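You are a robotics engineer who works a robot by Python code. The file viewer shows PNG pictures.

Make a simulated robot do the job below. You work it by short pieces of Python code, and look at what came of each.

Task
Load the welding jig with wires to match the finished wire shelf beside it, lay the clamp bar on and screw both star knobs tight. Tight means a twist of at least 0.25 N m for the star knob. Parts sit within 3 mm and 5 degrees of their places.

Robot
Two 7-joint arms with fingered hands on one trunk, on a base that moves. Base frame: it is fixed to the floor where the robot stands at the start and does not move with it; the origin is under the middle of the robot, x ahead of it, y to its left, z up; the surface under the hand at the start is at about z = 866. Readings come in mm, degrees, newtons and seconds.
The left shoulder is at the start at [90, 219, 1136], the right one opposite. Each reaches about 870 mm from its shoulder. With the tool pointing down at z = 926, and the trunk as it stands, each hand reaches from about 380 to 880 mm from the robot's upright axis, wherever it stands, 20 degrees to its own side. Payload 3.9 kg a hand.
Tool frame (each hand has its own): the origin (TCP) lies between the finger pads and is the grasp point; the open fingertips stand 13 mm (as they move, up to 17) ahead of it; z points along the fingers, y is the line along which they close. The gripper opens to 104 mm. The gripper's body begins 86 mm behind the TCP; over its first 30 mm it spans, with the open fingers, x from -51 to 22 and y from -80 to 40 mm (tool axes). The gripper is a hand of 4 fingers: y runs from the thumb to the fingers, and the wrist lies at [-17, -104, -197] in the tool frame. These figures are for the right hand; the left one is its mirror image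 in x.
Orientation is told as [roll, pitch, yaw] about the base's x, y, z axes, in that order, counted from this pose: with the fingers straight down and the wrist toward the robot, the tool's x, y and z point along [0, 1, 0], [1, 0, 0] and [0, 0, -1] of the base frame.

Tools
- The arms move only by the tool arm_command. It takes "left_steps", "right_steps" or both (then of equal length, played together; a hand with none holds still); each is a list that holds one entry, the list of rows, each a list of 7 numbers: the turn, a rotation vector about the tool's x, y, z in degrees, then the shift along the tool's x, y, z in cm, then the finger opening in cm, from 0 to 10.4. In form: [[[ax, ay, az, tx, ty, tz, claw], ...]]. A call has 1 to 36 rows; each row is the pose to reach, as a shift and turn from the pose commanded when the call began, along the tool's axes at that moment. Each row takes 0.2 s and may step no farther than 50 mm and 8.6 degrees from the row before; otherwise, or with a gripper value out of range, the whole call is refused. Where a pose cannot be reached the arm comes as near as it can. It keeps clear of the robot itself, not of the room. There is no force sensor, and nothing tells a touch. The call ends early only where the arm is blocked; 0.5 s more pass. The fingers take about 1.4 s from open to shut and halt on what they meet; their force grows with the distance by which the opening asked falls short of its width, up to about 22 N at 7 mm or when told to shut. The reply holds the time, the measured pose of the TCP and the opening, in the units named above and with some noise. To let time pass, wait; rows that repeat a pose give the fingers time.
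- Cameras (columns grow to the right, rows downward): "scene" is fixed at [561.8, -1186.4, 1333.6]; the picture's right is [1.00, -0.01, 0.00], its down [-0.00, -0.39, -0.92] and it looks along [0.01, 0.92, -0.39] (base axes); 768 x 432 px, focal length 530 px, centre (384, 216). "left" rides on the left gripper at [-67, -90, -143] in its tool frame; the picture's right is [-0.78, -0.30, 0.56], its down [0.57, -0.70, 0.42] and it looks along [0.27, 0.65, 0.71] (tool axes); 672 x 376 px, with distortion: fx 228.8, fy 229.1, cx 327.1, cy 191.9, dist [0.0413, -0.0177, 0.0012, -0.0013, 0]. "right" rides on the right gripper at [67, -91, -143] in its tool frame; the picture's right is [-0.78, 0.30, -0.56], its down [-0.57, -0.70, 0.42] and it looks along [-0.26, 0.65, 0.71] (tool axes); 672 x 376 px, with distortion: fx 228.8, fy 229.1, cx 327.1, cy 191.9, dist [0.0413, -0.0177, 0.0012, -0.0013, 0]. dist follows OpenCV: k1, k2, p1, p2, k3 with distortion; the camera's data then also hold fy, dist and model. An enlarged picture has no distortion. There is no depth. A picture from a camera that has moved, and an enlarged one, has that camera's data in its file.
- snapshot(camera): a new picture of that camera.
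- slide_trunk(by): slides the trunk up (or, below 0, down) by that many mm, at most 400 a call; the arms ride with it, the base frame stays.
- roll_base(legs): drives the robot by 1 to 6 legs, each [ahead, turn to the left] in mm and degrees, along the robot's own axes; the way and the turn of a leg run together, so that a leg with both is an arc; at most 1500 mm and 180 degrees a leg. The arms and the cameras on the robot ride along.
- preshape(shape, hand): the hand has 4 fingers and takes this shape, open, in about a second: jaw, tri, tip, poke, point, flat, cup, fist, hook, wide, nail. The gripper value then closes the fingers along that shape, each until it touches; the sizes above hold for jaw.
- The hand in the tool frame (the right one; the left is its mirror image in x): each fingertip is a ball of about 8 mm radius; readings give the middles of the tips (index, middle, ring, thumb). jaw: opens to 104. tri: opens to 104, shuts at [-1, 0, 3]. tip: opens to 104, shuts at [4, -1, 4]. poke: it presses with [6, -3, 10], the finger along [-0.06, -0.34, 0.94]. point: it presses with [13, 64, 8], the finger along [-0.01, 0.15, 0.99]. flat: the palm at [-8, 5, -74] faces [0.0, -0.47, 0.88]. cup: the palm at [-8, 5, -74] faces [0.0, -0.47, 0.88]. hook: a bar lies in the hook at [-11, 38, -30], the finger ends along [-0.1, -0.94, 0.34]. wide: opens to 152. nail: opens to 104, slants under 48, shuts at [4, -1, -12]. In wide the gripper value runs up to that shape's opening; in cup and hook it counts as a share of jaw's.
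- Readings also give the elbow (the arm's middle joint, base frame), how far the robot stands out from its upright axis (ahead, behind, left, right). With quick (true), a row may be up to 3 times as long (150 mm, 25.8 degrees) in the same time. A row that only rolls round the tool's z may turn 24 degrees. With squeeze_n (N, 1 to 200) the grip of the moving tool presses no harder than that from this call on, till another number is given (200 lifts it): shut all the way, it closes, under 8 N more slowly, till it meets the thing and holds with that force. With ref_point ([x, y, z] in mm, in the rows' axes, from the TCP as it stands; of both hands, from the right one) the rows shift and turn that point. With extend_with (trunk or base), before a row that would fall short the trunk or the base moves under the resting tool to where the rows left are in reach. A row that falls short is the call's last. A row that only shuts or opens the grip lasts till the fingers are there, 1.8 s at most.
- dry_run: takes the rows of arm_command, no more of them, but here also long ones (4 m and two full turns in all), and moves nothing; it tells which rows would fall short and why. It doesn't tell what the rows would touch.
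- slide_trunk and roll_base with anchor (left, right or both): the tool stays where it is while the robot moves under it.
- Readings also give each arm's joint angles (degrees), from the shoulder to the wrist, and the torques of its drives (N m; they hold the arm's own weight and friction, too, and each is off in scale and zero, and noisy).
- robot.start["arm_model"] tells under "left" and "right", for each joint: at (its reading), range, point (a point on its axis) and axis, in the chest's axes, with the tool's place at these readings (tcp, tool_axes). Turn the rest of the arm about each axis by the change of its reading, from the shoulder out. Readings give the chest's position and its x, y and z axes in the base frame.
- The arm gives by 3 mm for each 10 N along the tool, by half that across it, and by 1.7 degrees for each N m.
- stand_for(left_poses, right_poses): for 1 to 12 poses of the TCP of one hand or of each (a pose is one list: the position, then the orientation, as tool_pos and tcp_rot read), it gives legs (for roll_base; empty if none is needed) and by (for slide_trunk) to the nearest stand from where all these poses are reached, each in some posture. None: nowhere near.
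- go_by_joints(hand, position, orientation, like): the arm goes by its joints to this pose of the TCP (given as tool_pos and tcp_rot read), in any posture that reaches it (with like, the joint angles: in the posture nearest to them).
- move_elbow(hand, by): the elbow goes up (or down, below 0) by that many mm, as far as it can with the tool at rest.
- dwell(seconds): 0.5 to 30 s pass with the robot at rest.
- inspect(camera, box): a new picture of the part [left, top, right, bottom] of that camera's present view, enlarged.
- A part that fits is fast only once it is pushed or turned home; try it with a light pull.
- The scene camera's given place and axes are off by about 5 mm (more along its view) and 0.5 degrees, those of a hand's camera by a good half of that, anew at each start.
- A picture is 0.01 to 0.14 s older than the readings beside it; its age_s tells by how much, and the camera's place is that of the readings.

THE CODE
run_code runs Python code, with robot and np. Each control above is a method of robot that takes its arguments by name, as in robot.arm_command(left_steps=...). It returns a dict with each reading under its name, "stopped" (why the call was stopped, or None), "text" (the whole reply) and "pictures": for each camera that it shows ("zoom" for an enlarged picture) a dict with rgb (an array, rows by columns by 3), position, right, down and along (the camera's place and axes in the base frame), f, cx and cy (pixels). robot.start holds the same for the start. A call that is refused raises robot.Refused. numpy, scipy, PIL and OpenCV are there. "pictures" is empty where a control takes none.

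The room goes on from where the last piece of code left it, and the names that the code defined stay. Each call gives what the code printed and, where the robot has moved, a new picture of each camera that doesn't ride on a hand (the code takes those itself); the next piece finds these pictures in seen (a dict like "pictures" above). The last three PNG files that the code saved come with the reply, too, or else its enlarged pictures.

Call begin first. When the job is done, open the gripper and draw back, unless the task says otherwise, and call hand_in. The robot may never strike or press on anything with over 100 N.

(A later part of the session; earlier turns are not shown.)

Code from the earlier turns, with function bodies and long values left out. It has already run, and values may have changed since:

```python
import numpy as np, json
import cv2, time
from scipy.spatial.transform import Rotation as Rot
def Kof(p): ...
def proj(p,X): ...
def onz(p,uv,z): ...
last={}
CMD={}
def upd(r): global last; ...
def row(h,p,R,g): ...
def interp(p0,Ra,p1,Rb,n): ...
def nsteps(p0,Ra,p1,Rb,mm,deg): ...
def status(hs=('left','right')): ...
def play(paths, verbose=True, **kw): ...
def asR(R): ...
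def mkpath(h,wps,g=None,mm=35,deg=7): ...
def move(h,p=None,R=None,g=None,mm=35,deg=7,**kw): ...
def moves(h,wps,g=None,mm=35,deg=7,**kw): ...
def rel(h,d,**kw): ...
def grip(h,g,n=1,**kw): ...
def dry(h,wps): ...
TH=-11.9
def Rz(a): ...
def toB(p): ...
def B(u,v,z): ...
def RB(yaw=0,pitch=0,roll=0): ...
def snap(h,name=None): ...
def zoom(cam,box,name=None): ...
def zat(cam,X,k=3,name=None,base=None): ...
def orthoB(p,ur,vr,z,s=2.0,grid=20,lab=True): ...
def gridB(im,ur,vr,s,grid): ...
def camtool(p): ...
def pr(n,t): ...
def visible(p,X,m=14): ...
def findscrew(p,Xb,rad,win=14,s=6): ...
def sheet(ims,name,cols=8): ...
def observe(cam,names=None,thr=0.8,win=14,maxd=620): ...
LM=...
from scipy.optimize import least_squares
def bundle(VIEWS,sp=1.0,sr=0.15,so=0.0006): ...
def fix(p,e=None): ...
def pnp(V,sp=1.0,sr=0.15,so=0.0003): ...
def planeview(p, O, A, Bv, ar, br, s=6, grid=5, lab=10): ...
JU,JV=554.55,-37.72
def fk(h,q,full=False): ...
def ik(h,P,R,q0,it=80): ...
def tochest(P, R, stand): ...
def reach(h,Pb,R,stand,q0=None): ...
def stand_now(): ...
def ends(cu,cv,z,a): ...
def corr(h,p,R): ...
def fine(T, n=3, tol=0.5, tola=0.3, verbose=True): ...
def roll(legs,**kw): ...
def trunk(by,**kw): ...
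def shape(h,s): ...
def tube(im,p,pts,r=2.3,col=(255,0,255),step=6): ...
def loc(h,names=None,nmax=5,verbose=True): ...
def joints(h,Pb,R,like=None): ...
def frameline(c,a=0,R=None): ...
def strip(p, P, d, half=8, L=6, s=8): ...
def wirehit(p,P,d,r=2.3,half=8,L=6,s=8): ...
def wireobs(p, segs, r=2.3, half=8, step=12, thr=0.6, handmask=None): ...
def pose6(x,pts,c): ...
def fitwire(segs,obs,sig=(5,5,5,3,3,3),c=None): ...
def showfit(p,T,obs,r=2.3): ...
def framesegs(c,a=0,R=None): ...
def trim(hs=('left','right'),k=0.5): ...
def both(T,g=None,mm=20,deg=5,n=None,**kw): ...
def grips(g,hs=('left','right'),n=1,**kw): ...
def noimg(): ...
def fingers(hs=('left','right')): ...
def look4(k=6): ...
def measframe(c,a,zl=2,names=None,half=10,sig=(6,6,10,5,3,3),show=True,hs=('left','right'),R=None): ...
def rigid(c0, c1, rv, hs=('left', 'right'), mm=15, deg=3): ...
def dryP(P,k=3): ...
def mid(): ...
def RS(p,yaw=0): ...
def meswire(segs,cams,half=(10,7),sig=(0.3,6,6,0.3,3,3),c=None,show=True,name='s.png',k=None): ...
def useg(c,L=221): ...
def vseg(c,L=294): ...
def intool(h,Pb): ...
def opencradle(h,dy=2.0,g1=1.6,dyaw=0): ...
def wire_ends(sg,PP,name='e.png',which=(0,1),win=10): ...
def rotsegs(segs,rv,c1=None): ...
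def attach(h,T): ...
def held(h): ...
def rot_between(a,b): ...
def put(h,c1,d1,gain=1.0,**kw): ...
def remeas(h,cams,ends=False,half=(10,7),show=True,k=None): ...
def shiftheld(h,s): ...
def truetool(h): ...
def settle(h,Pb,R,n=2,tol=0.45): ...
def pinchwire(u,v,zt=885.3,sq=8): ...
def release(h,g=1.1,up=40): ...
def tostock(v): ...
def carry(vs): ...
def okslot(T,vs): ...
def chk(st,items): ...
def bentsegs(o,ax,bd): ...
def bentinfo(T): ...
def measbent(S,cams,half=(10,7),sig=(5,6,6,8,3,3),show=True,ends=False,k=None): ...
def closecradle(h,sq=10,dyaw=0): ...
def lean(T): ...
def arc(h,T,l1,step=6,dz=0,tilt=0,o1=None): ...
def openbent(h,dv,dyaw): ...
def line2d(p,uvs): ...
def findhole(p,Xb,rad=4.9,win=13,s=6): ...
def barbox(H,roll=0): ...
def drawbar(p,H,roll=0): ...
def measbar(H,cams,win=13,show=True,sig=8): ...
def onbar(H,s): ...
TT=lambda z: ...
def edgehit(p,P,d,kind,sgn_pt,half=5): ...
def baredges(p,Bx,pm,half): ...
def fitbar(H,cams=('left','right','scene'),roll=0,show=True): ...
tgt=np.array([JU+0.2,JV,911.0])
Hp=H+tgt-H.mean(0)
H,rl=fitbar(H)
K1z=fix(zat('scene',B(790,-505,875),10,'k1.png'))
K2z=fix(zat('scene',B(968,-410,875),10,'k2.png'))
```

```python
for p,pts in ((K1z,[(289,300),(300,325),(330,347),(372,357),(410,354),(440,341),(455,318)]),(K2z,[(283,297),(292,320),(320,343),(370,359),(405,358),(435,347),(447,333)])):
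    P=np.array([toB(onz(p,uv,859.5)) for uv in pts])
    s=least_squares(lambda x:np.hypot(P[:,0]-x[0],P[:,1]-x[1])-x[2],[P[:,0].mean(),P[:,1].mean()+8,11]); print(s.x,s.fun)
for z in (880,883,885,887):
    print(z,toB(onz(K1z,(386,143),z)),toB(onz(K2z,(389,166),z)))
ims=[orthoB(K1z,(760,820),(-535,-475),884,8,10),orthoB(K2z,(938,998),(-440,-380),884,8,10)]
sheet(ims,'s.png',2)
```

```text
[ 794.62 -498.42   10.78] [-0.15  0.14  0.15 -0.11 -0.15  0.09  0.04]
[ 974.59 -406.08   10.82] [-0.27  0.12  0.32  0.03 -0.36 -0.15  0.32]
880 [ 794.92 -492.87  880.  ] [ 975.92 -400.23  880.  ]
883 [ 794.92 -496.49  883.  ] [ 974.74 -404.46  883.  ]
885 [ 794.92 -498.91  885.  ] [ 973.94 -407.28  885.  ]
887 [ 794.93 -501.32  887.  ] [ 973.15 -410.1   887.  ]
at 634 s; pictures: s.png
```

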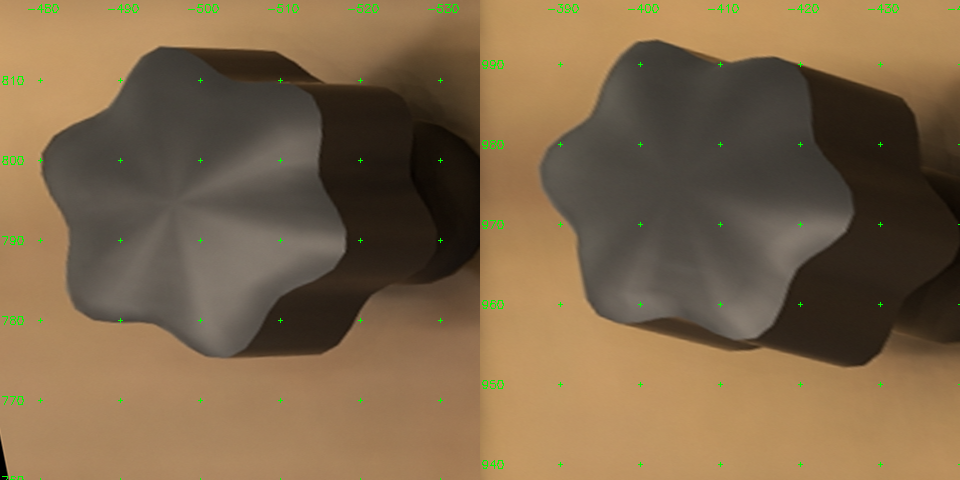

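```python
both({h:(CMD[h][0]+[0,0,70],CMD[h][1]) for h in CMD},mm=25)
print(last['text'])
for st in [(170,-438,0,1137),(170,-500,0,1137),(170,-400,-10,1137),(170,-300,-20,1137)]:
    print(st)
    for y in (-30,0,30):
        a=reach('left',(974.5,-406,882),RB(y),st); b=reach('right',(794.7,-498.4,882),RB(y),st); c=reach('right',(974.5,-406,882),RB(y),st)
        print('  yaw',y,'L->K2 %.1f %.0f'%a[1:],'R->K1 %.1f %.0f'%b[1:],'R->K2 %.1f %.0f'%c[1:])
a=snap('right','r.png'); b=snap('left','l.png')
```

```text
left pos [ 564.5   -9.8 1050.4] uv [ 554.39  106.81 1050.4 ] rpy [0.1, -0.2, -11.7] w 37.4 err [-0.91 -0.07 -0.49] 0.3 deg q [81.0, 81.6, -65.7, 133.2, 68.7, -77.0, 75.1]
right pos [ 504.7 -295.  1051.2] uv [ 554.68 -184.59 1051.2 ] rpy [0.3, 0.1, -12.0] w 38.7 err [-0.91 -1.49  0.72] 0.3 deg q [56.9, 65.2, -38.2, 130.3, 59.2, -93.8, 67.5]
clock: 635.5
left_tool_pos: [564.5, -9.8, 1050.4]
left_tcp_rot: [0.1, -0.2, -11.7]
left_gripper_width: 37.4
left_shape: tri
left_fingertips: [[-8.9, 26.9, 4.7], [10.8, 26.4, 4.1], [30.1, -7.3, -54.2], [-0.4, -27.9, 3.3]]
left_joint angles: [81.0, 81.6, -65.7, 133.2, 68.7, -77.0, 75.1]
left_joint torques: [10.0, 4.85, 8.44, -2.05, -0.86, 0.08, -0.02]
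left_elbow: [342.0, 353.9, 1212.7]
right_tool_pos: [504.7, -295.0, 1051.2]
right_tcp_rot: [0.3, 0.1, -12.0]
right_gripper_width: 38.7
right_shape: tri
right_fingertips: [[9.4, 26.8, 3.9], [-11.8, 26.1, 4.4], [-29.6, -6.7, -54.4], [-0.3, -28.2, 2.6]]
right_joint angles: [56.9, 65.2, -38.2, 130.3, 59.2, -93.8, 67.5]
right_joint torques: [15.83, 2.86, 7.85, 0.24, -1.17, 0.23, 0.16]
right_elbow: [178.7, -531.6, 1113.1]
left joints allow a turn about the tool's z of: [230.0, -140.0]
right joints allow a turn about the tool's z of: [140.0, -220.0]
trunk travel left (down, up): [-589.0, 351.0]
robot x, y, heading: [6.8, -39.2, -12.3]
stands out: [604.0, 240.0, 526.0, 514.0]
chest position: [7.3, -42.2, 1133.6]
chest axes: [[0.9769, -0.2136, 0.0001], [0.2136, 0.9769, 0.0], [-0.0001, 0.0, 1.0]]
(170, -438, 0, 1137)
  yaw -30 L->K2 5.2 15 R->K1 0.0 29 R->K2 52.4 0
  yaw 0 L->K2 0.0 31 R->K1 0.0 38 R->K2 27.0 3
  yaw 30 L->K2 24.9 6 R->K1 0.0 39 R->K2 34.7 25
(170, -500, 0, 1137)
  yaw -30 L->K2 0.0 31 R->K1 0.0 29 R->K2 83.7 1
  yaw 0 L->K2 0.0 43 R->K1 0.0 39 R->K2 52.8 0
  yaw 30 L->K2 0.0 24 R->K1 0.0 44 R->K2 59.0 1
(170, -400, -10, 1137)
  yaw -30 L->K2 0.0 51 R->K1 0.0 31 R->K2 86.4 3
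  yaw 0 L->K2 0.0 52 R->K1 0.0 44 R->K2 65.3 1
  yaw 30 L->K2 0.0 34 R->K1 0.0 48 R->K2 70.8 1
(170, -300, -20, 1137)
  yaw -30 L->K2 0.0 55 R->K1 0.0 36 R->K2 105.2 4
  yaw 0 L->K2 0.0 49 R->K1 0.0 49 R->K2 98.0 2
  yaw 30 L->K2 0.0 29 R->K1 0.0 57 R->K2 110.5 1
at 635 s; pictures: scene, r.png, l.png
```

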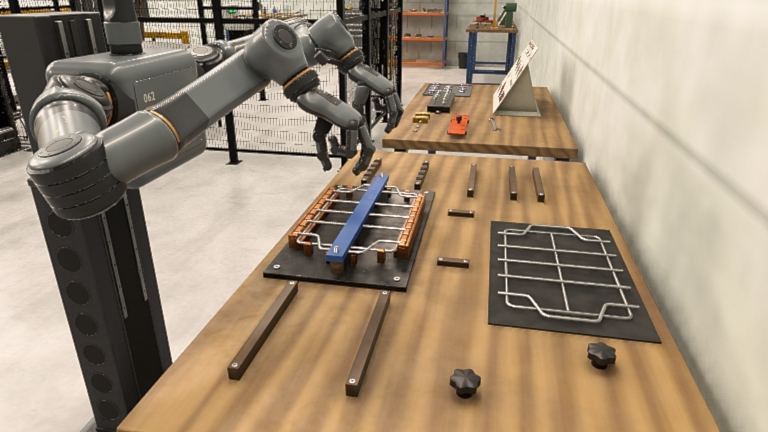

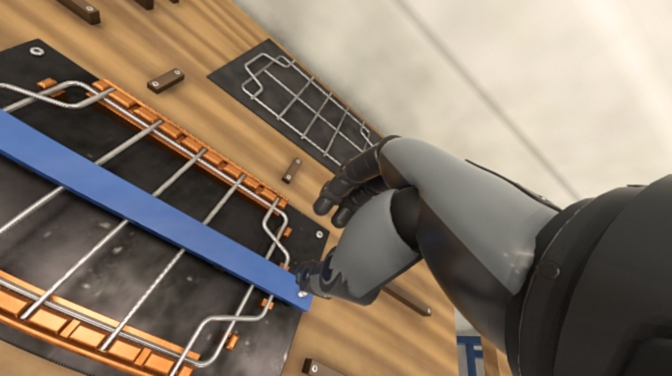

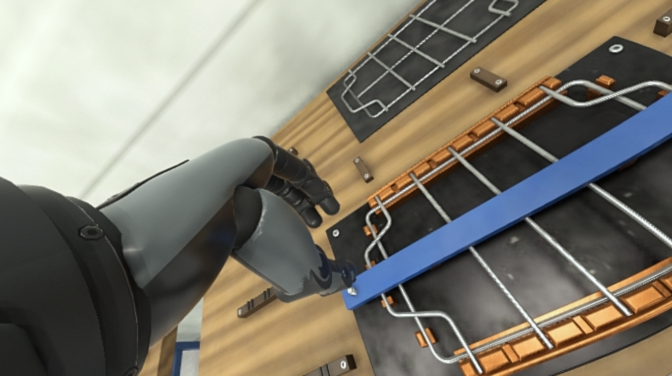

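```python
trunk(100)
roll([[0,90.4]])
roll([[-340,0]])
a=snap('right','r.png')
```

```text
stand [  17.    -39.44   -0.4  1236.3 ]
stand [  16.08  -39.43   90.8  1237.1 ]
stand [  22.62 -381.84   91.   1236.4 ]
at 644 s; pictures: scene, r.png
```

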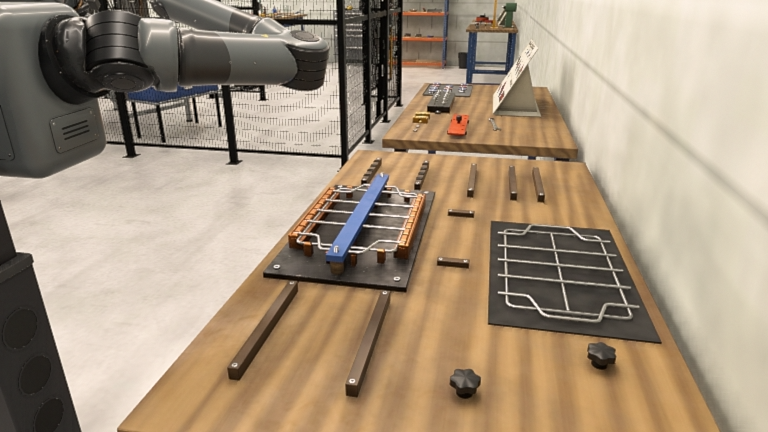

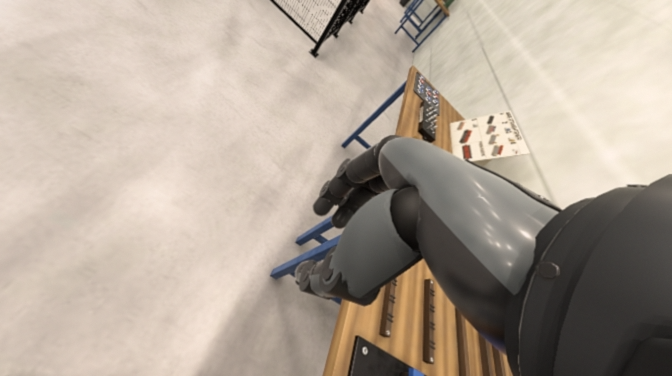

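```python
roll([[0,-101]])
roll([[130,0]])
trunk(-100)
status()
a=snap('right','r.png'); b=snap('left','l.png')
```

```text
stand [  21.7  -377.95  -10.6  1235.3 ]
stand [ 146.65 -402.    -10.5  1236.8 ]
stand [ 149.45 -401.72  -10.5  1136.6 ]
left pos [ 617.8 -489.4 1051.5] uv [ 705.44 -351.49 1051.5 ] rpy [0.0, -0.1, -21.8] w 37.4 err [0. 0. 0.] 0.0 deg q [81.3, 81.6, -66.2, 133.1, 68.6, -76.7, 75.1]
right pos [ 508.5 -759.  1050.3] uv [ 654.08 -637.83 1050.3 ] rpy [0.2, 0.1, -22.0] w 38.7 err [0. 0. 0.] 0.0 deg q [56.9, 65.4, -38.6, 130.4, 59.0, -93.4, 67.8]
at 652 s; pictures: scene, r.png, l.png
```

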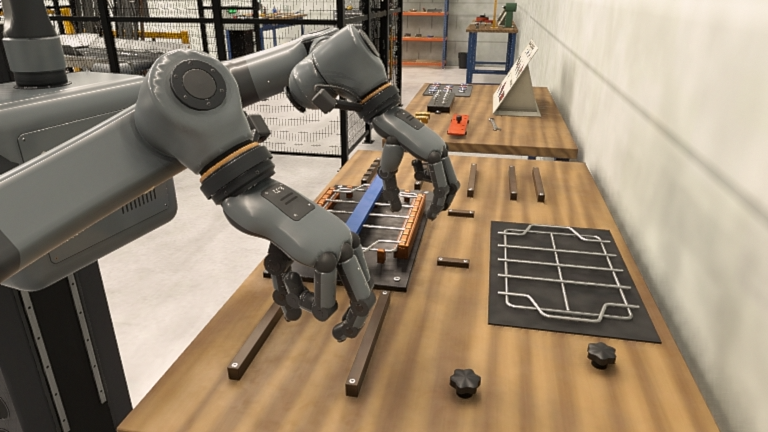

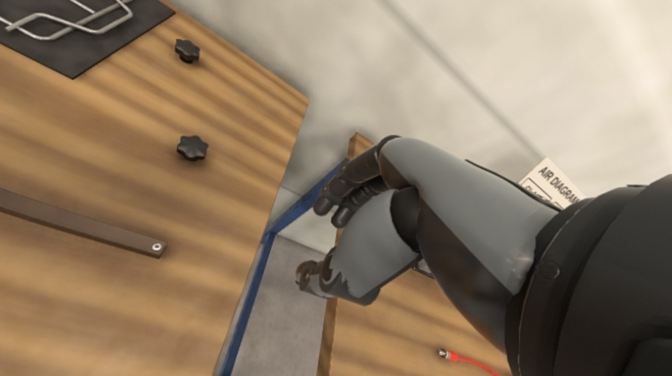

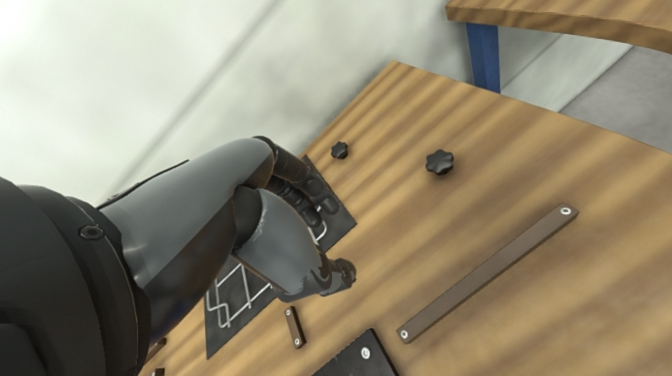

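```python
src='''
KS=np.array([18.0,2.0,14.0,24.0,11.0])  # mean radius, lobe amplitude, star underside, star top, hub radius
def kR(x): return Rot.from_rotvec(np.radians([x[3],x[4],0])).as_matrix()@Rz(x[5])
def kcurves(x,ks=None,dt=0.0):
    ks=KS if ks is None else ks
    t=np.radians(np.arange(0,360,5)+dt); r=ks[0]+ks[1]*np.cos(6*t); c,s=np.cos(t),np.sin(t)
    L=np.array([np.c_[r*c,r*s,0*t+ks[3]],np.c_[r*c,r*s,0*t+ks[2]],np.c_[ks[4]*c,ks[4]*s,0*t],np.c_[ks[4]*c,ks[4]*s,0*t+ks[2]]])
    return (L@kR(x).T+x[:3])@Rz(TH).T
def kmask(p,x,ks=None):
    U=proj(p,kcurves(x,ks)); m=np.zeros(p['rgb'].shape[:2],np.uint8); star=m.copy(); I=lambda a:np.round(a*8).astype(np.int32)
    for M,a,b in ((star,0,1),(m,2,3)):
        cv2.fillPoly(M,[I(U[a])],1,shift=3); cv2.fillPoly(M,[I(U[b])],1,shift=3)
        for i in range(72): cv2.fillConvexPoly(M,I(np.array([U[a,i],U[a,i-1],U[b,i-1],U[b,i]])),1,shift=3)
    return m|star,U
def kobs(p,x,half,ks=None,pm=None):
    m,U=kmask(p,x,ks); U2=proj(p,kcurves(x,ks,0.5)); Hh,W=m.shape; pxmm=p['f']/np.linalg.norm(B(*x[:3])-p['position'])
    im=cv2.GaussianBlur(p['rgb'].astype(np.float32),(0,0),max(0.8,0.15*pxmm)); out=[]; C=kcurves(x,ks)
    ts=np.arange(-(half+1.2),half+1.2,0.1); dk=7
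    for k in (0,1,2):
        cen=U[k].mean(0); sg=np.sign(np.sum((U[k]-cen)[:,0]*(U2[k]-U[k])[:,1]-(U[k]-cen)[:,1]*(U2[k]-U[k])[:,0]))
        for i in range(72):
            d=U2[k,i]-U[k,i]; d/=np.linalg.norm(d); n=sg*np.array([d[1],-d[0]])
            q=U[k,i]+n*max(2,0.5*pxmm); S=(U[k,i]+ts[:,None]*pxmm*n).astype(np.float32)
            if S.min()<1 or S[:,0].max()>W-2 or S[:,1].max()>Hh-2: continue
            if pm is not None and not visible(pm,C[k,i],1): continue
            sil=not m[int(round(q[1])),int(round(q[0]))]
            if not sil and k: continue
            pr=cv2.remap(im,S[None,:,0],S[None,:,1],cv2.INTER_LINEAR)[0]; lg=np.log(pr+10); lum=lg.mean(1); ch=np.abs(lg[:,0]-lg[:,2])
            if sil: F=lum+1.0*(np.log(pr.max(1)+10)-lum); G=np.gradient(pr.max(1))/(np.median(pr.max(1))+20)
            else: F=-lum; G=-np.gradient(pr.mean(1))/(np.median(pr.mean(1))+20)
            j=G[12:-12].argmax()+12; con=F[j+dk]-F[j-dk]
            if con<(0.3 if sil else 0.2) or pr[j-dk].max()>150: continue
            if sil and ch[j+dk]<0.3 and pr[j+dk].min()<130: continue
            if not sil and ch[j-dk]>0.4: continue
            out.append((k,i,S[j].astype(float),n,pxmm,p))
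    return out
def kfit(x0,PP,halves=(4,2.5,1.5),sig=(5,5,5,5,5,20),free=False,show=True,name='s.png',verbose=True):
    x0=np.array(x0,float); x=x0.copy(); ks=KS.copy()
    for half in halves:
        for rep in range(2):
            O=[kobs(p,x,half,ks,pm) for p,pm in PP]
            A=[(p,np.array([o[0] for o in ob]),np.array([o[1] for o in ob]),np.array([o[2] for o in ob]),np.array([o[3] for o in ob]),ob[0][4]) for (p,pm),ob in zip(PP,O) if ob]
            if not A: print('no edges'); return x
            def f(y,split=False):
                C=kcurves(y[:6],y[6:] if free else KS); r=np.concatenate([((proj(p,C[k,i])-uv)*n).sum(1)/s for p,k,i,uv,n,s in A])
                if split: return r
                return np.r_[r/0.25,(y[:6]-x0)/np.array(sig),(y[6:]-KS)/2]
            s=least_squares(f,np.r_[x,ks],loss='soft_l1' if half>2 else 'cauchy',x_scale=1.0,diff_step=None); x=s.x[:6]; ks=s.x[6:] if free else KS
    r=f(s.x,True); sd=np.sqrt(np.diag(np.linalg.inv(s.jac.T@s.jac)))[:6]*2
    if verbose: print('knob',np.round(x,2),'sd',np.round(sd,1),'n',[len(o) for o in O],'med %.2f in %.2f'%(np.median(abs(r)),(abs(r)<0.5).mean()),ks if free else '')
    if show:
        ims=[]
        for (p,pm),ob in zip(PP,O):
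            im=p['rgb'].copy(); U=proj(p,kcurves(x,ks))
            for k in (0,1,2):
                for uv in U[k][::2]: cv2.circle(im,(int(uv[0]*8),int(uv[1]*8)),8,(255,0,255),-1,cv2.LINE_AA,3)
            for o in ob: cv2.circle(im,(int(o[2][0]*8),int(o[2][1]*8)),10,(0,255,0),-1,cv2.LINE_AA,3)
            ims.append(cv2.resize(im,(600,337)))
        sheet(ims,name,2)
    return (x,ks) if free else x
def kviews(c,cams,k=None,mask=False):
    PP=[]
    for cam in cams:
        if cam=='scene': PP.append((fix(zat('scene',B(*c),(k or {}).get(cam,9))),None)); continue
        e=loc(cam,nmax=4,verbose=False); pm=fix(snap(cam),e); PP.append((fix(zat(cam,B(*c),(k or {}).get(cam,5.5)),e),pm if mask else None))
    return PP
'''
open('h20.py','w').write(src); exec(src)
PP1=kviews((794.7,-498.4,875),['scene','left','right'])
x1,ks=kfit([794.7,-498.4,859.5,0,0,15],PP1,free=True)
PP2=kviews((974.5,-406,875),['scene','left','right'])
x2,ks2=kfit([974.5,-406,859.5,0,0,20],PP2,free=True,name='e.png')
```

```text
knob [ 794.71 -498.22  859.21   -0.28    0.13   12.17] sd [0.1 0.1 0.3 0.3 0.3 0.4] n [124, 99, 95] med 0.11 in 0.92 [18.01  1.87 13.94 23.82 10.76]
knob [ 974.51 -406.23  859.35   -0.22    0.02   21.83] sd [0.1 0.1 0.2 0.3 0.3 0.5] n [121, 125, 113] med 0.18 in 0.77 [18.01  1.81 14.01 23.93 10.74]
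at 652 s; pictures: s.png, e.png
```

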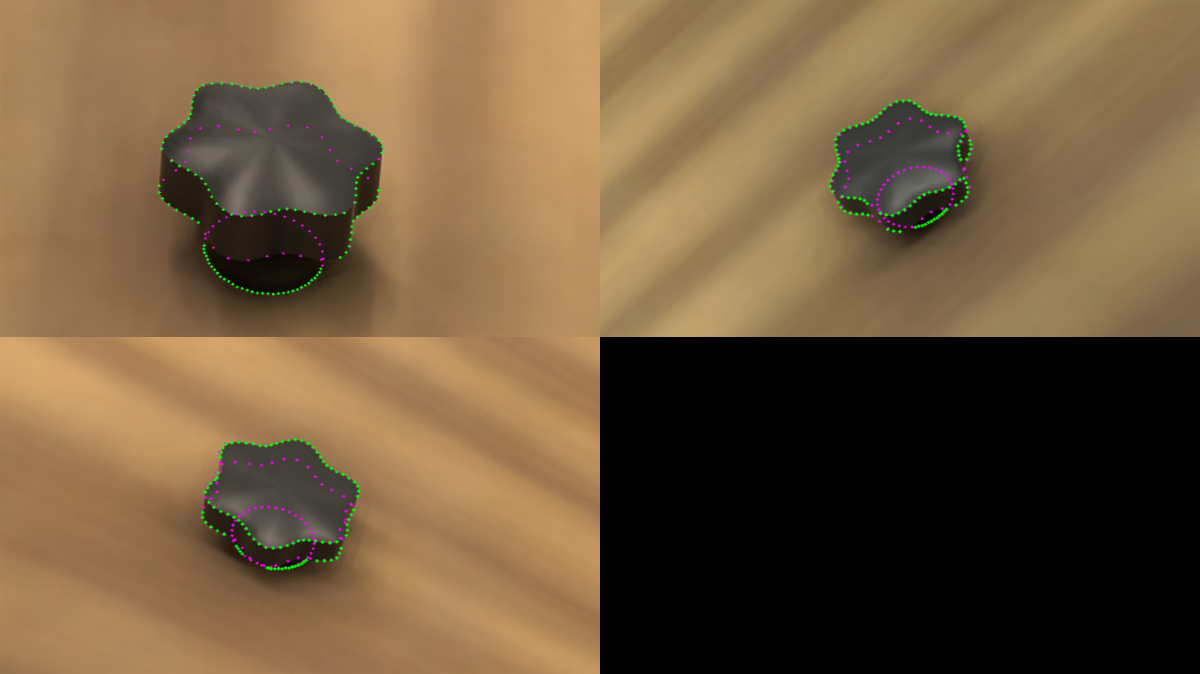

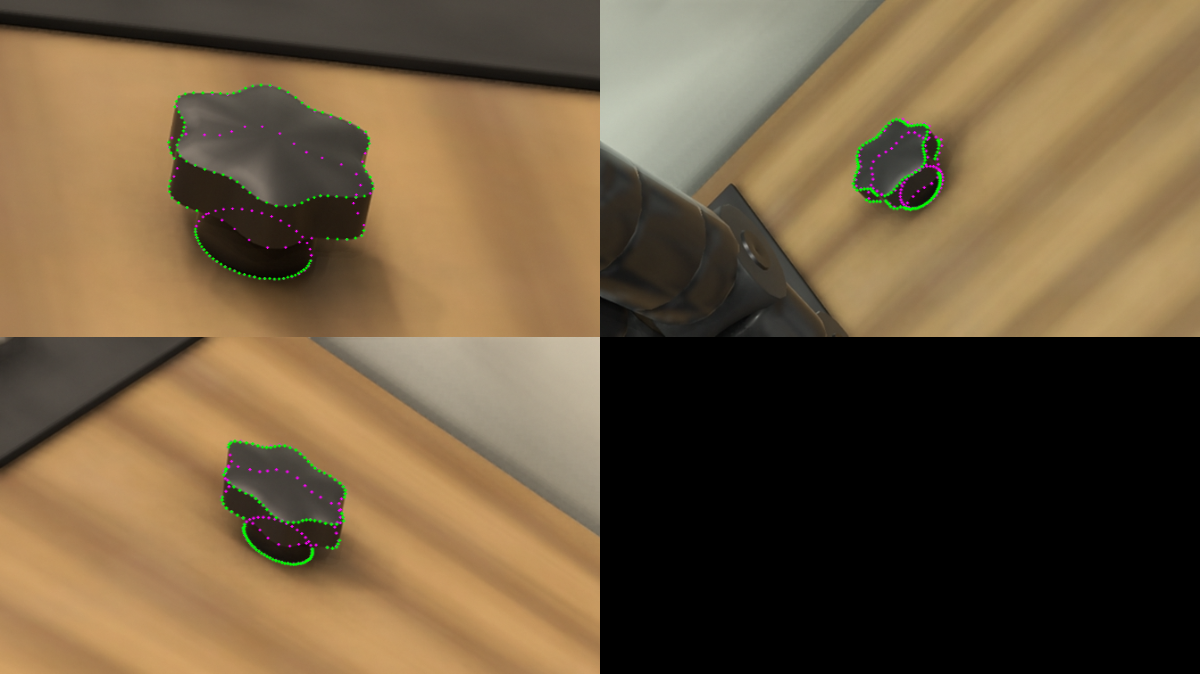

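```python
KS[:]=[18.0,1.87,14.0,23.9,10.76]
def kpose(h,c,yaw,z):
    R=RB(yaw); off=np.array([-0.6 if h=='right' else 0.6,-1.2,0]); p=B(c[0],c[1],z)-R@off; return p,R
move('left',B(790,-255,1010),RB(-10),g=5.4,mm=30)
p,R=kpose('right',x1,-17.8,1000); move('right',p,R,g=5.4,mm=30)
p,R=kpose('right',x1,-17.8,915); move('right',p,R,mm=20)
fingers(['right'])
t,Rt=truetool('right'); print(toB(t),toB(p))
a=snap('right','r.png'); b=snap('left','l.png')
```

```text
left pos [ 721.7 -412.1 1008.6] uv [ 791.17 -254.43 1008.6 ] rpy [-0.1, 0.0, -21.8] w 53.8 err [ 1.26  0.32 -1.4 ] 0.1 deg q [71.9, 87.7, -67.8, 120.0, 67.8, -62.0, 58.2]
right pos [ 675.  -650.9 1000.7] uv [ 794.71 -497.72 1000.7 ] rpy [0.1, 0.3, -29.9] w 53.1 err [-1.23  0.56  0.7 ] 0.4 deg q [76.1, 30.2, -61.1, 90.6, 44.7, -91.0, 76.7]
right pos [ 676.6 -651.7  913.9] uv [ 796.44 -498.18  913.9 ] rpy [0.1, 0.2, -29.9] w 53.1 err [ 0.37 -0.24 -1.1 ] 0.3 deg q [68.9, 28.5, -66.0, 89.1, 37.6, -84.4, 79.5]
right 53.1 [[10.1, 35.8, 4.2], [-11.4, 34.8, 3.7], [-29.6, -6.7, -54.4], [-0.7, -36.7, 2.7]]
no landmarks
[ 796.44 -498.18  913.9 ] [ 796.04 -498.02  915.  ]
at 657 s; pictures: scene, r.png, l.png
```

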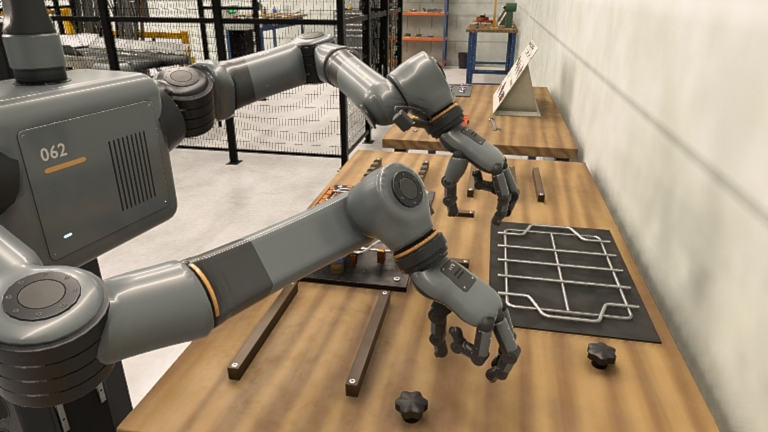

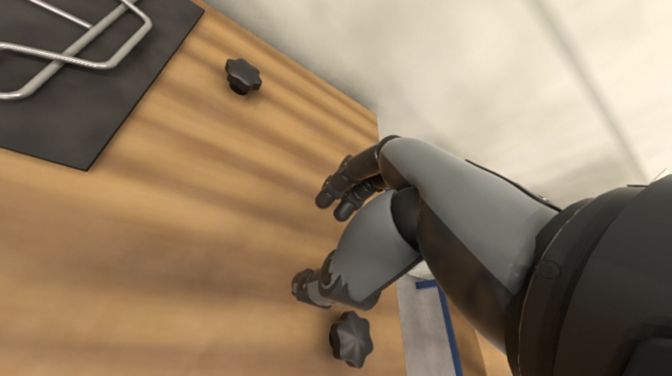

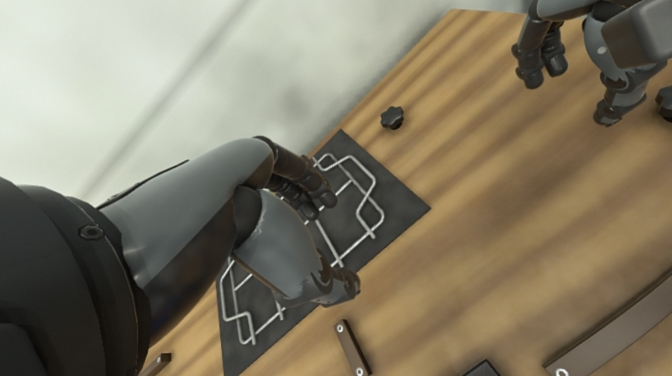

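```python
move('right',B(740,-560,1000),RB(-10),mm=25)
s0=fix(snap('scene')); g=toB(onz(s0,(411,402),883.5)); print(g)
PP1=kviews((g[0],g[1],875),['scene','right','left'])
best=None
for ph in (0,20,40):
    x=kfit([g[0],g[1],859.4,0,0,ph],PP1,halves=(6,4,2.5,1.5))
x1=x
PP2=kviews((974.5,-406,875),['scene','left','right'])
x2=kfit(x2,PP2,name='e.png')
```

```text
right pos [ 608.6 -700.1  999.6] uv [ 739.88 -559.56  999.6 ] rpy [0.0, -0.1, -22.2] w 53.1 err [-0.02  0.46 -0.4 ] 0.3 deg q [67.0, 46.6, -56.1, 110.9, 47.3, -88.7, 71.0]
[ 733.3  -554.03  883.5 ]
no landmarks
knob [ 731.82 -554.66  859.4    -0.21    0.15   10.7 ] sd [0.1 0.1 0.1 0.3 0.3 0.3] n [129, 92, 3] med 0.02 in 0.96 
knob [ 731.81 -554.67  859.4    -0.2     0.15   10.66] sd [0.1 0.1 0.1 0.3 0.3 0.3] n [127, 90, 3] med 0.02 in 0.97 
knob [ 731.82 -554.66  859.39   -0.2     0.14   10.69] sd [0.1 0.1 0.1 0.3 0.3 0.3] n [128, 90, 3] med 0.02 in 0.97 
no landmarks
knob [ 974.9  -404.29  857.94   -0.17    0.06   21.78] sd [0.1 0.1 0.1 0.3 0.3 0.5] n [123, 122, 82] med 0.19 in 0.79
at 659 s; pictures: scene, s.png, e.png
```

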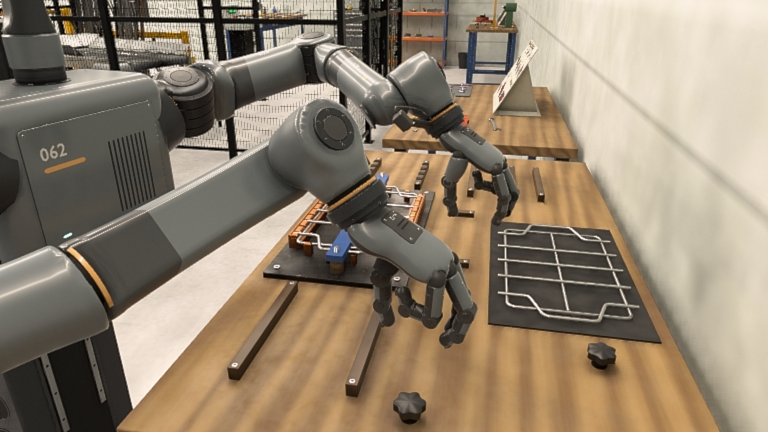

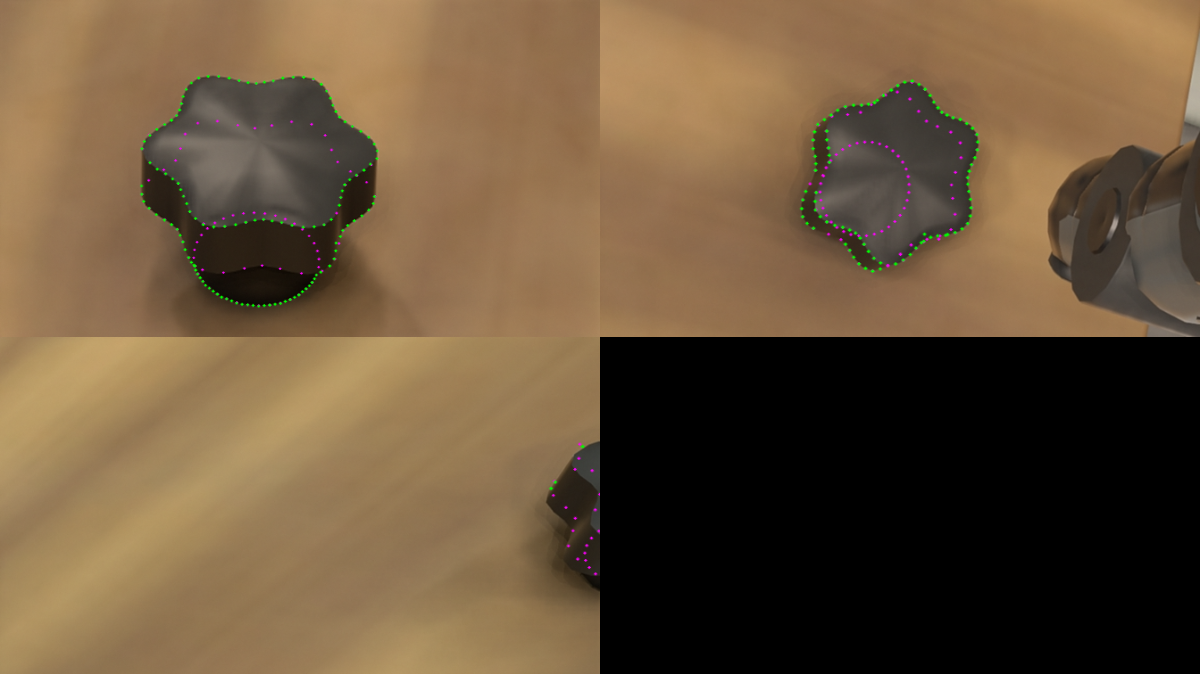

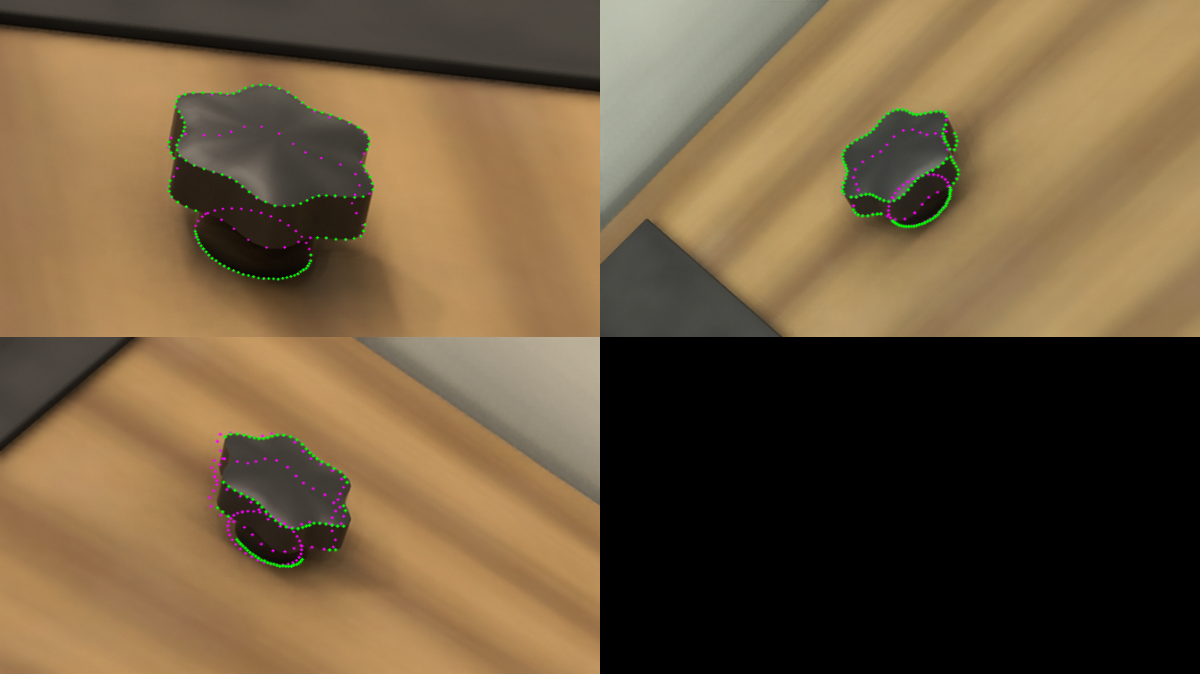

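```python
upd(robot.dwell(seconds=1.0))
x1=kfit(x1,kviews((x1[0],x1[1],875),['scene']),sig=(5,5,0.1,0.3,0.3,20),show=False)
move('left',B(740,-300,1000),RB(-10),mm=30,verbose=False)
yaw1=x1[5]-30
p,R=kpose('right',x1,yaw1,915); move('right',p,R,mm=15)
PP1=kviews((x1[0],x1[1],875),['scene','right','left'])
xx=kfit(x1,PP1)
for P in PP1: kfit(x1,[P],sig=(5,5,0.1,0.3,0.3,20),show=False)
```

```text
knob [ 731.77 -554.72  859.4    -0.21    0.14   10.8 ] sd [0.1 0.2 0.2 0.3 0.3 0.5] n [127] med 0.00 in 1.00 
right pos [ 603.4 -692.7  915.1] uv [ 733.27 -553.39  915.1 ] rpy [0.1, 0.1, -31.1] w 53.1 err [0.4 1.1 0.1] 0.1 deg q [60.6, 42.2, -62.8, 109.2, 36.2, -89.0, 82.5]
knob [ 731.67 -554.2   858.9    -0.06   -0.06   10.61] sd [0.1 0.1 0.1 0.2 0.3 0.3] n [119, 88, 103] med 0.11 in 0.89 
knob [ 731.76 -554.73  859.4    -0.21    0.16   10.8 ] sd [0.1 0.2 0.2 0.3 0.3 0.6] n [119] med 0.01 in 1.00 
knob [ 731.95 -554.24  859.41    0.01    0.03   10.82] sd [0.2 0.2 0.2 0.5 0.5 0.5] n [92] med 0.01 in 0.93 
knob [ 731.27 -553.77  859.4    -0.06    0.21   10.65] sd [0.1 0.2 0.2 0.2 0.3 0.3] n [105] med 0.10 in 0.99
at 662 s; pictures: scene, s.png
```

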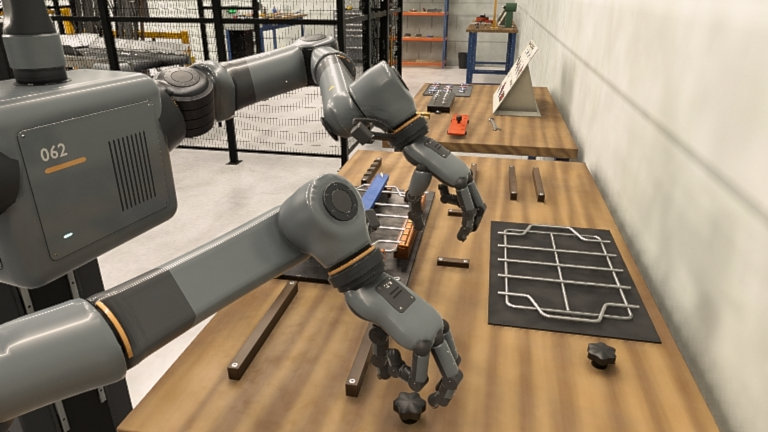

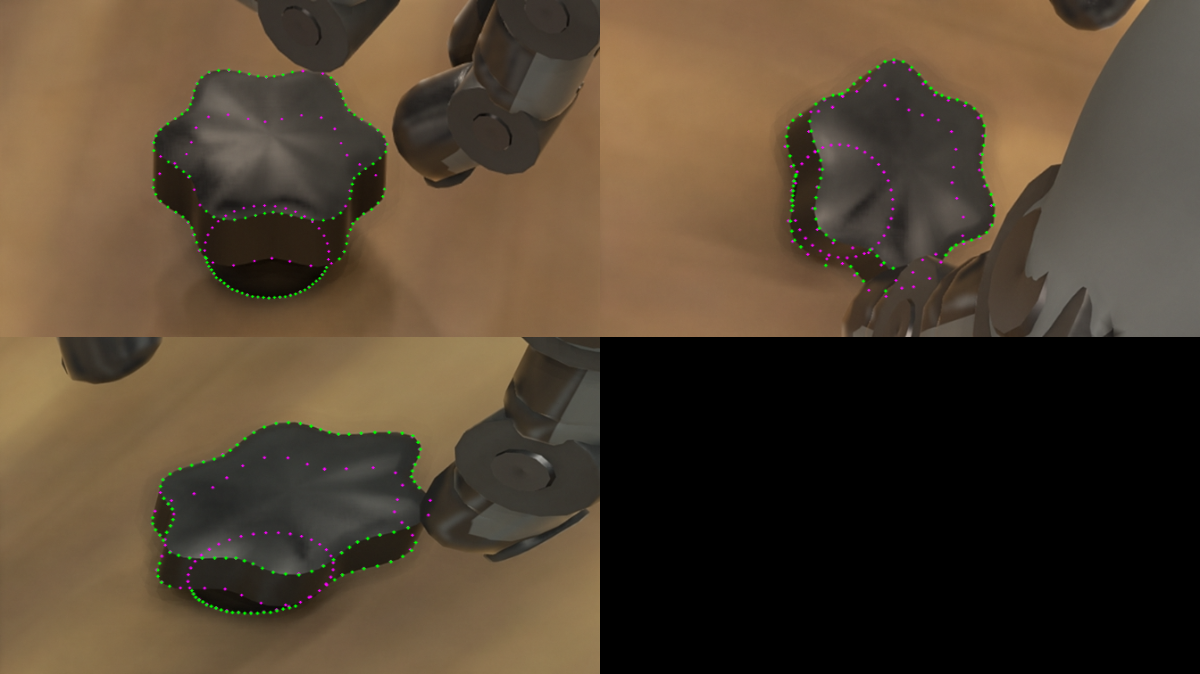

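```python
x1[:2]=(731.8,-554.4)
p,R=kpose('right',x1,yaw1,881.8); trim('right',0.3); move('right',p,R,mm=7)
xx=kfit(x1,kviews((x1[0],x1[1],875),['scene']),sig=(5,5,0.1,0.3,0.3,20),show=False)
if np.hypot(*(xx[:2]-x1[:2]))<1.5:
    grip('right',4.2,n=2,verbose=False); grip('right',0.0,n=4,squeeze_n=10); fingers(['right'])
    PP1=kviews((x1[0],x1[1],875),['scene','right','left']); xx=kfit(x1,PP1)
    print('in tool',intool('right',xx[:3]+[0,0,19]))
```

```text
right pos [ 603.6 -692.9  882.9] uv [ 733.51 -553.54  882.9 ] rpy [0.1, 0.1, -31.1] w 53.1 err [0.51 0.59 1.1 ] 0.1 deg q [58.0, 41.2, -65.1, 107.5, 32.6, -86.1, 83.4]
knob [ 731.75 -554.71  859.4    -0.27    0.09   10.84] sd [0.2 0.3 0.2 0.5 0.5 1.1] n [68] med 0.08 in 0.82 
right pos [ 603.5 -693.   882.7] uv [ 733.43 -553.66  882.7 ] rpy [0.1, 0.1, -31.1] w 33.0 err [0.41 0.49 0.9 ] 0.1 deg q [58.0, 41.2, -65.1, 107.5, 32.6, -86.1, 83.4]
right 33.0 [[8.2, 23.4, 3.6], [-11.6, 23.1, 3.6], [-29.7, -7.0, -61.3], [0.1, -25.5, 1.7]]
no landmarks
knob [ 732.12 -554.94  859.42   -0.59    0.61   11.76] sd [0.2 0.1 0.1 0.3 0.4 0.6] n [65, 52, 57] med 0.19 in 0.80 
in tool [-1.64 -0.81  4.28]
at 666 s; pictures: scene, s.png
```

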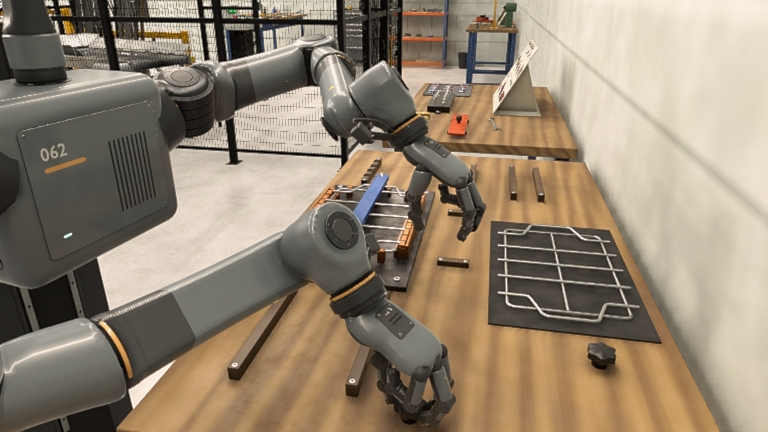

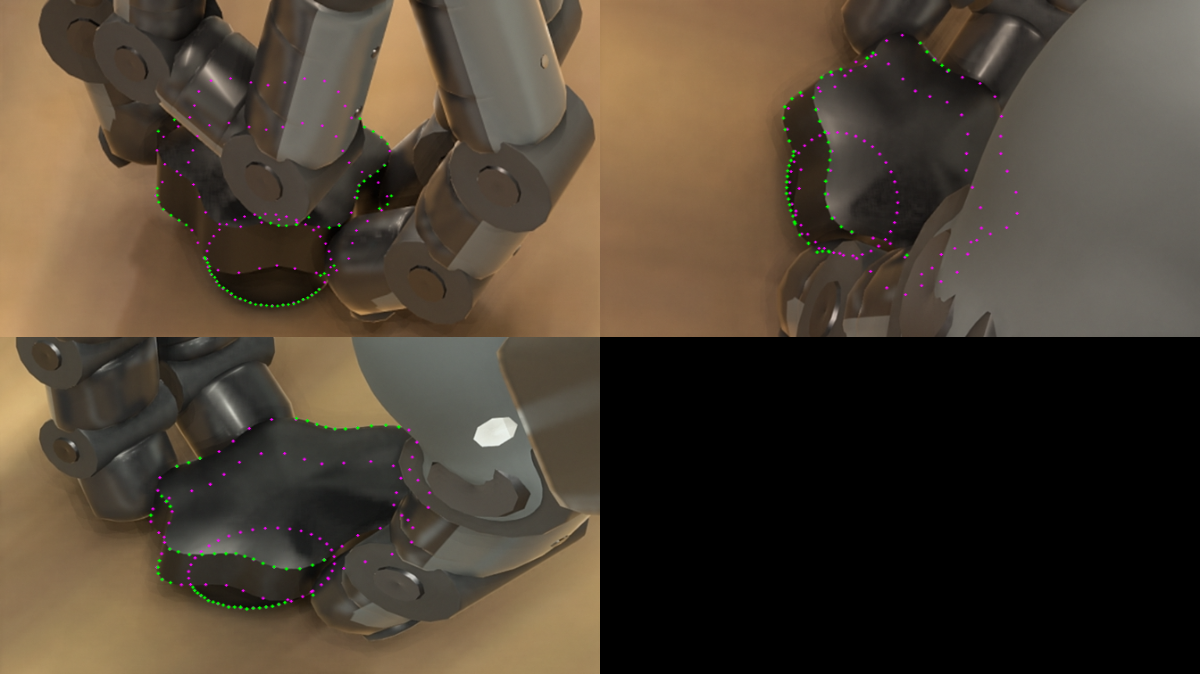

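```python
grip('right',4.3,n=3,verbose=False)
rel('right',[0,0,-1.6],verbose=False)
grip('right',0.0,n=4,squeeze_n=12); fingers(['right'])
rel('right',[0,0,24],mm=6); fingers(['right'])
PP1=kviews((x1[0],x1[1],899),['scene','right','left']); xx=kfit(xx+[0,0,24,0,0,0],PP1)
print('in tool',intool('right',xx[:3]+[0,0,19]))
```

```text
right pos [ 603.2 -692.9  881.1] uv [ 733.12 -553.63  881.1 ] rpy [0.1, 0.1, -31.1] w 31.1 err [0.11 0.59 0.9 ] 0.1 deg q [57.9, 41.3, -65.1, 107.4, 32.5, -85.9, 83.3]
right 31.1 [[8.9, 23.0, 4.5], [-11.6, 23.1, 4.5], [-30.1, -6.6, -61.2], [-0.3, -24.3, 3.5]]
right pos [ 602.1 -693.   904.9] uv [ 732.06 -553.95  904.9 ] rpy [0.1, 0.1, -31.1] w 31.1 err [-0.99  0.49  0.7 ] 0.1 deg q [60.2, 42.3, -63.8, 108.9, 35.6, -87.9, 83.0]
right 31.1 [[8.9, 23.0, 4.5], [-11.6, 23.1, 4.5], [-29.6, -5.3, -64.1], [-0.2, -25.3, 3.4]]
no landmarks
knob [ 732.03 -555.    882.72   -0.32   -0.01   13.01] sd [0.1 0.1 0.1 0.3 0.4 0.5] n [75, 55, 71] med 0.19 in 0.72 
in tool [-1.    0.32  3.18]
at 671 s; pictures: scene, s.png
```

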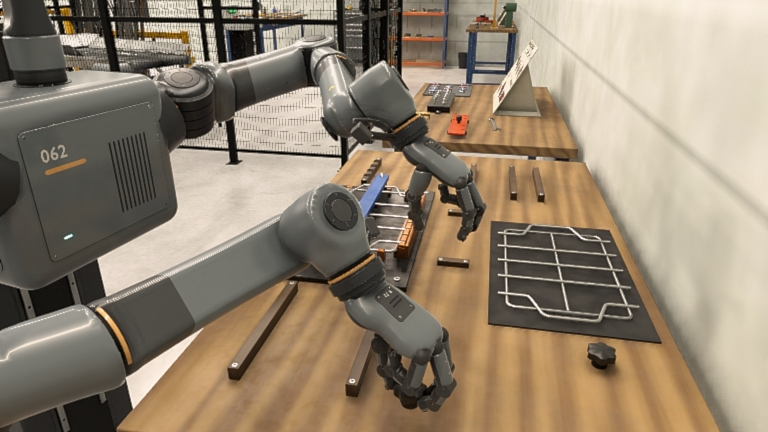

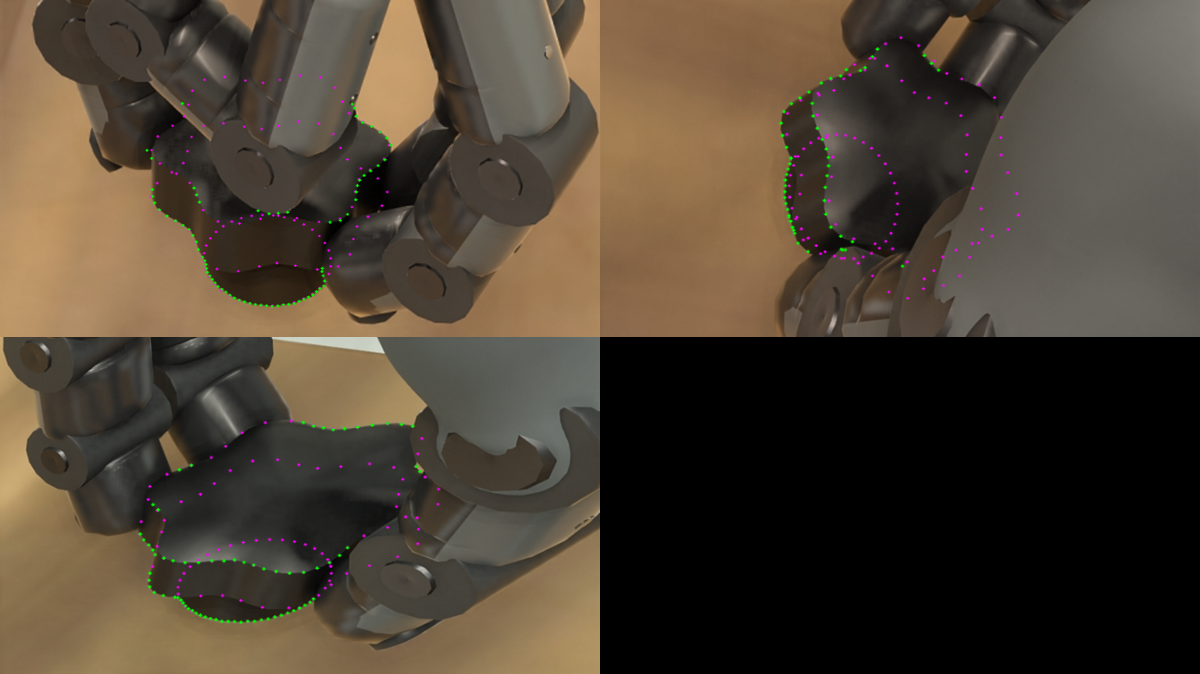

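```python
move('right',B(745,-555,985),None,mm=20); fingers(['right'])
x2=np.array([974.55,-406.1,859.4,0,0,21.8]); yaw2=x2[5]-30
p,R=kpose('left',x2,yaw2,980); print(dry('left',[(p,R),kpose('left',x2,yaw2,881)])); move('left',p,R,mm=30)
p,R=kpose('left',x2,yaw2,920); move('left',p,R,mm=15)
upd(robot.dwell(seconds=1.5))
PP2=kviews((x2[0],x2[1],875),['scene','left','right'])
xx=kfit(x2,PP2)
for P in PP2: kfit(x2,[P],sig=(5,5,0.1,0.3,0.3,20),show=False)
```

```text
right pos [ 615.2 -696.2  984.8] uv [ 745.54 -554.38  984.8 ] rpy [0.0, 0.1, -31.1] w 31.1 err [ 0.65  0.49 -0.2 ] 0.1 deg q [67.4, 42.4, -57.8, 107.8, 43.8, -93.9, 79.0]
right 31.1 [[8.9, 23.0, 4.5], [-11.6, 23.1, 4.5], [-29.6, -5.3, -64.1], [-0.2, -25.3, 3.4]]
every row is in reach
left fingertips at the last pose, as now bent (base frame): [[900.0, -621.0, 876.0], [908.0, -601.0, 876.0], [875.0, -569.0, 934.0], [837.0, -587.0, 877.0]]
left pos [ 870.4 -598.9  979.3] uv [ 975.19 -406.55  979.3 ] rpy [0.1, 0.0, -20.1] w 53.8 err [-0.39  0.4  -0.7 ] 0.1 deg q [84.7, 33.3, -73.4, 50.3, 66.6, -59.8, 42.6]
left pos [ 870.6 -600.8  918.8] uv [ 975.78 -408.37  918.8 ] rpy [0.1, -0.1, -20.1] w 53.8 err [-0.19 -1.5  -1.2 ] 0.1 deg q [79.9, 30.9, -74.5, 48.5, 63.2, -54.8, 44.3]
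no landmarks
no landmarks
knob [ 974.84 -404.51  858.11   -0.16   -0.02   21.95] sd [0.1 0.1 0.1 0.2 0.2 0.4] n [124, 87, 101] med 0.16 in 0.76 
knob [ 974.49 -406.12  859.4    -0.07    0.03   21.77] sd [0.1 0.3 0.2 0.3 0.3 0.6] n [124] med 0.09 in 1.00 
knob [ 973.86 -404.51  857.76   -0.18    0.14   21.84] sd [0.5 0.3 0.7 0.5 0.5 0.5] n [84] med 0.01 in 0.98 
knob [ 973.36 -404.76  859.36   -0.11    0.06   21.89] sd [0.3 0.1 0.2 0.3 0.3 0.6] n [100] med 0.08 in 0.98
at 678 s; pictures: scene, s.png
```

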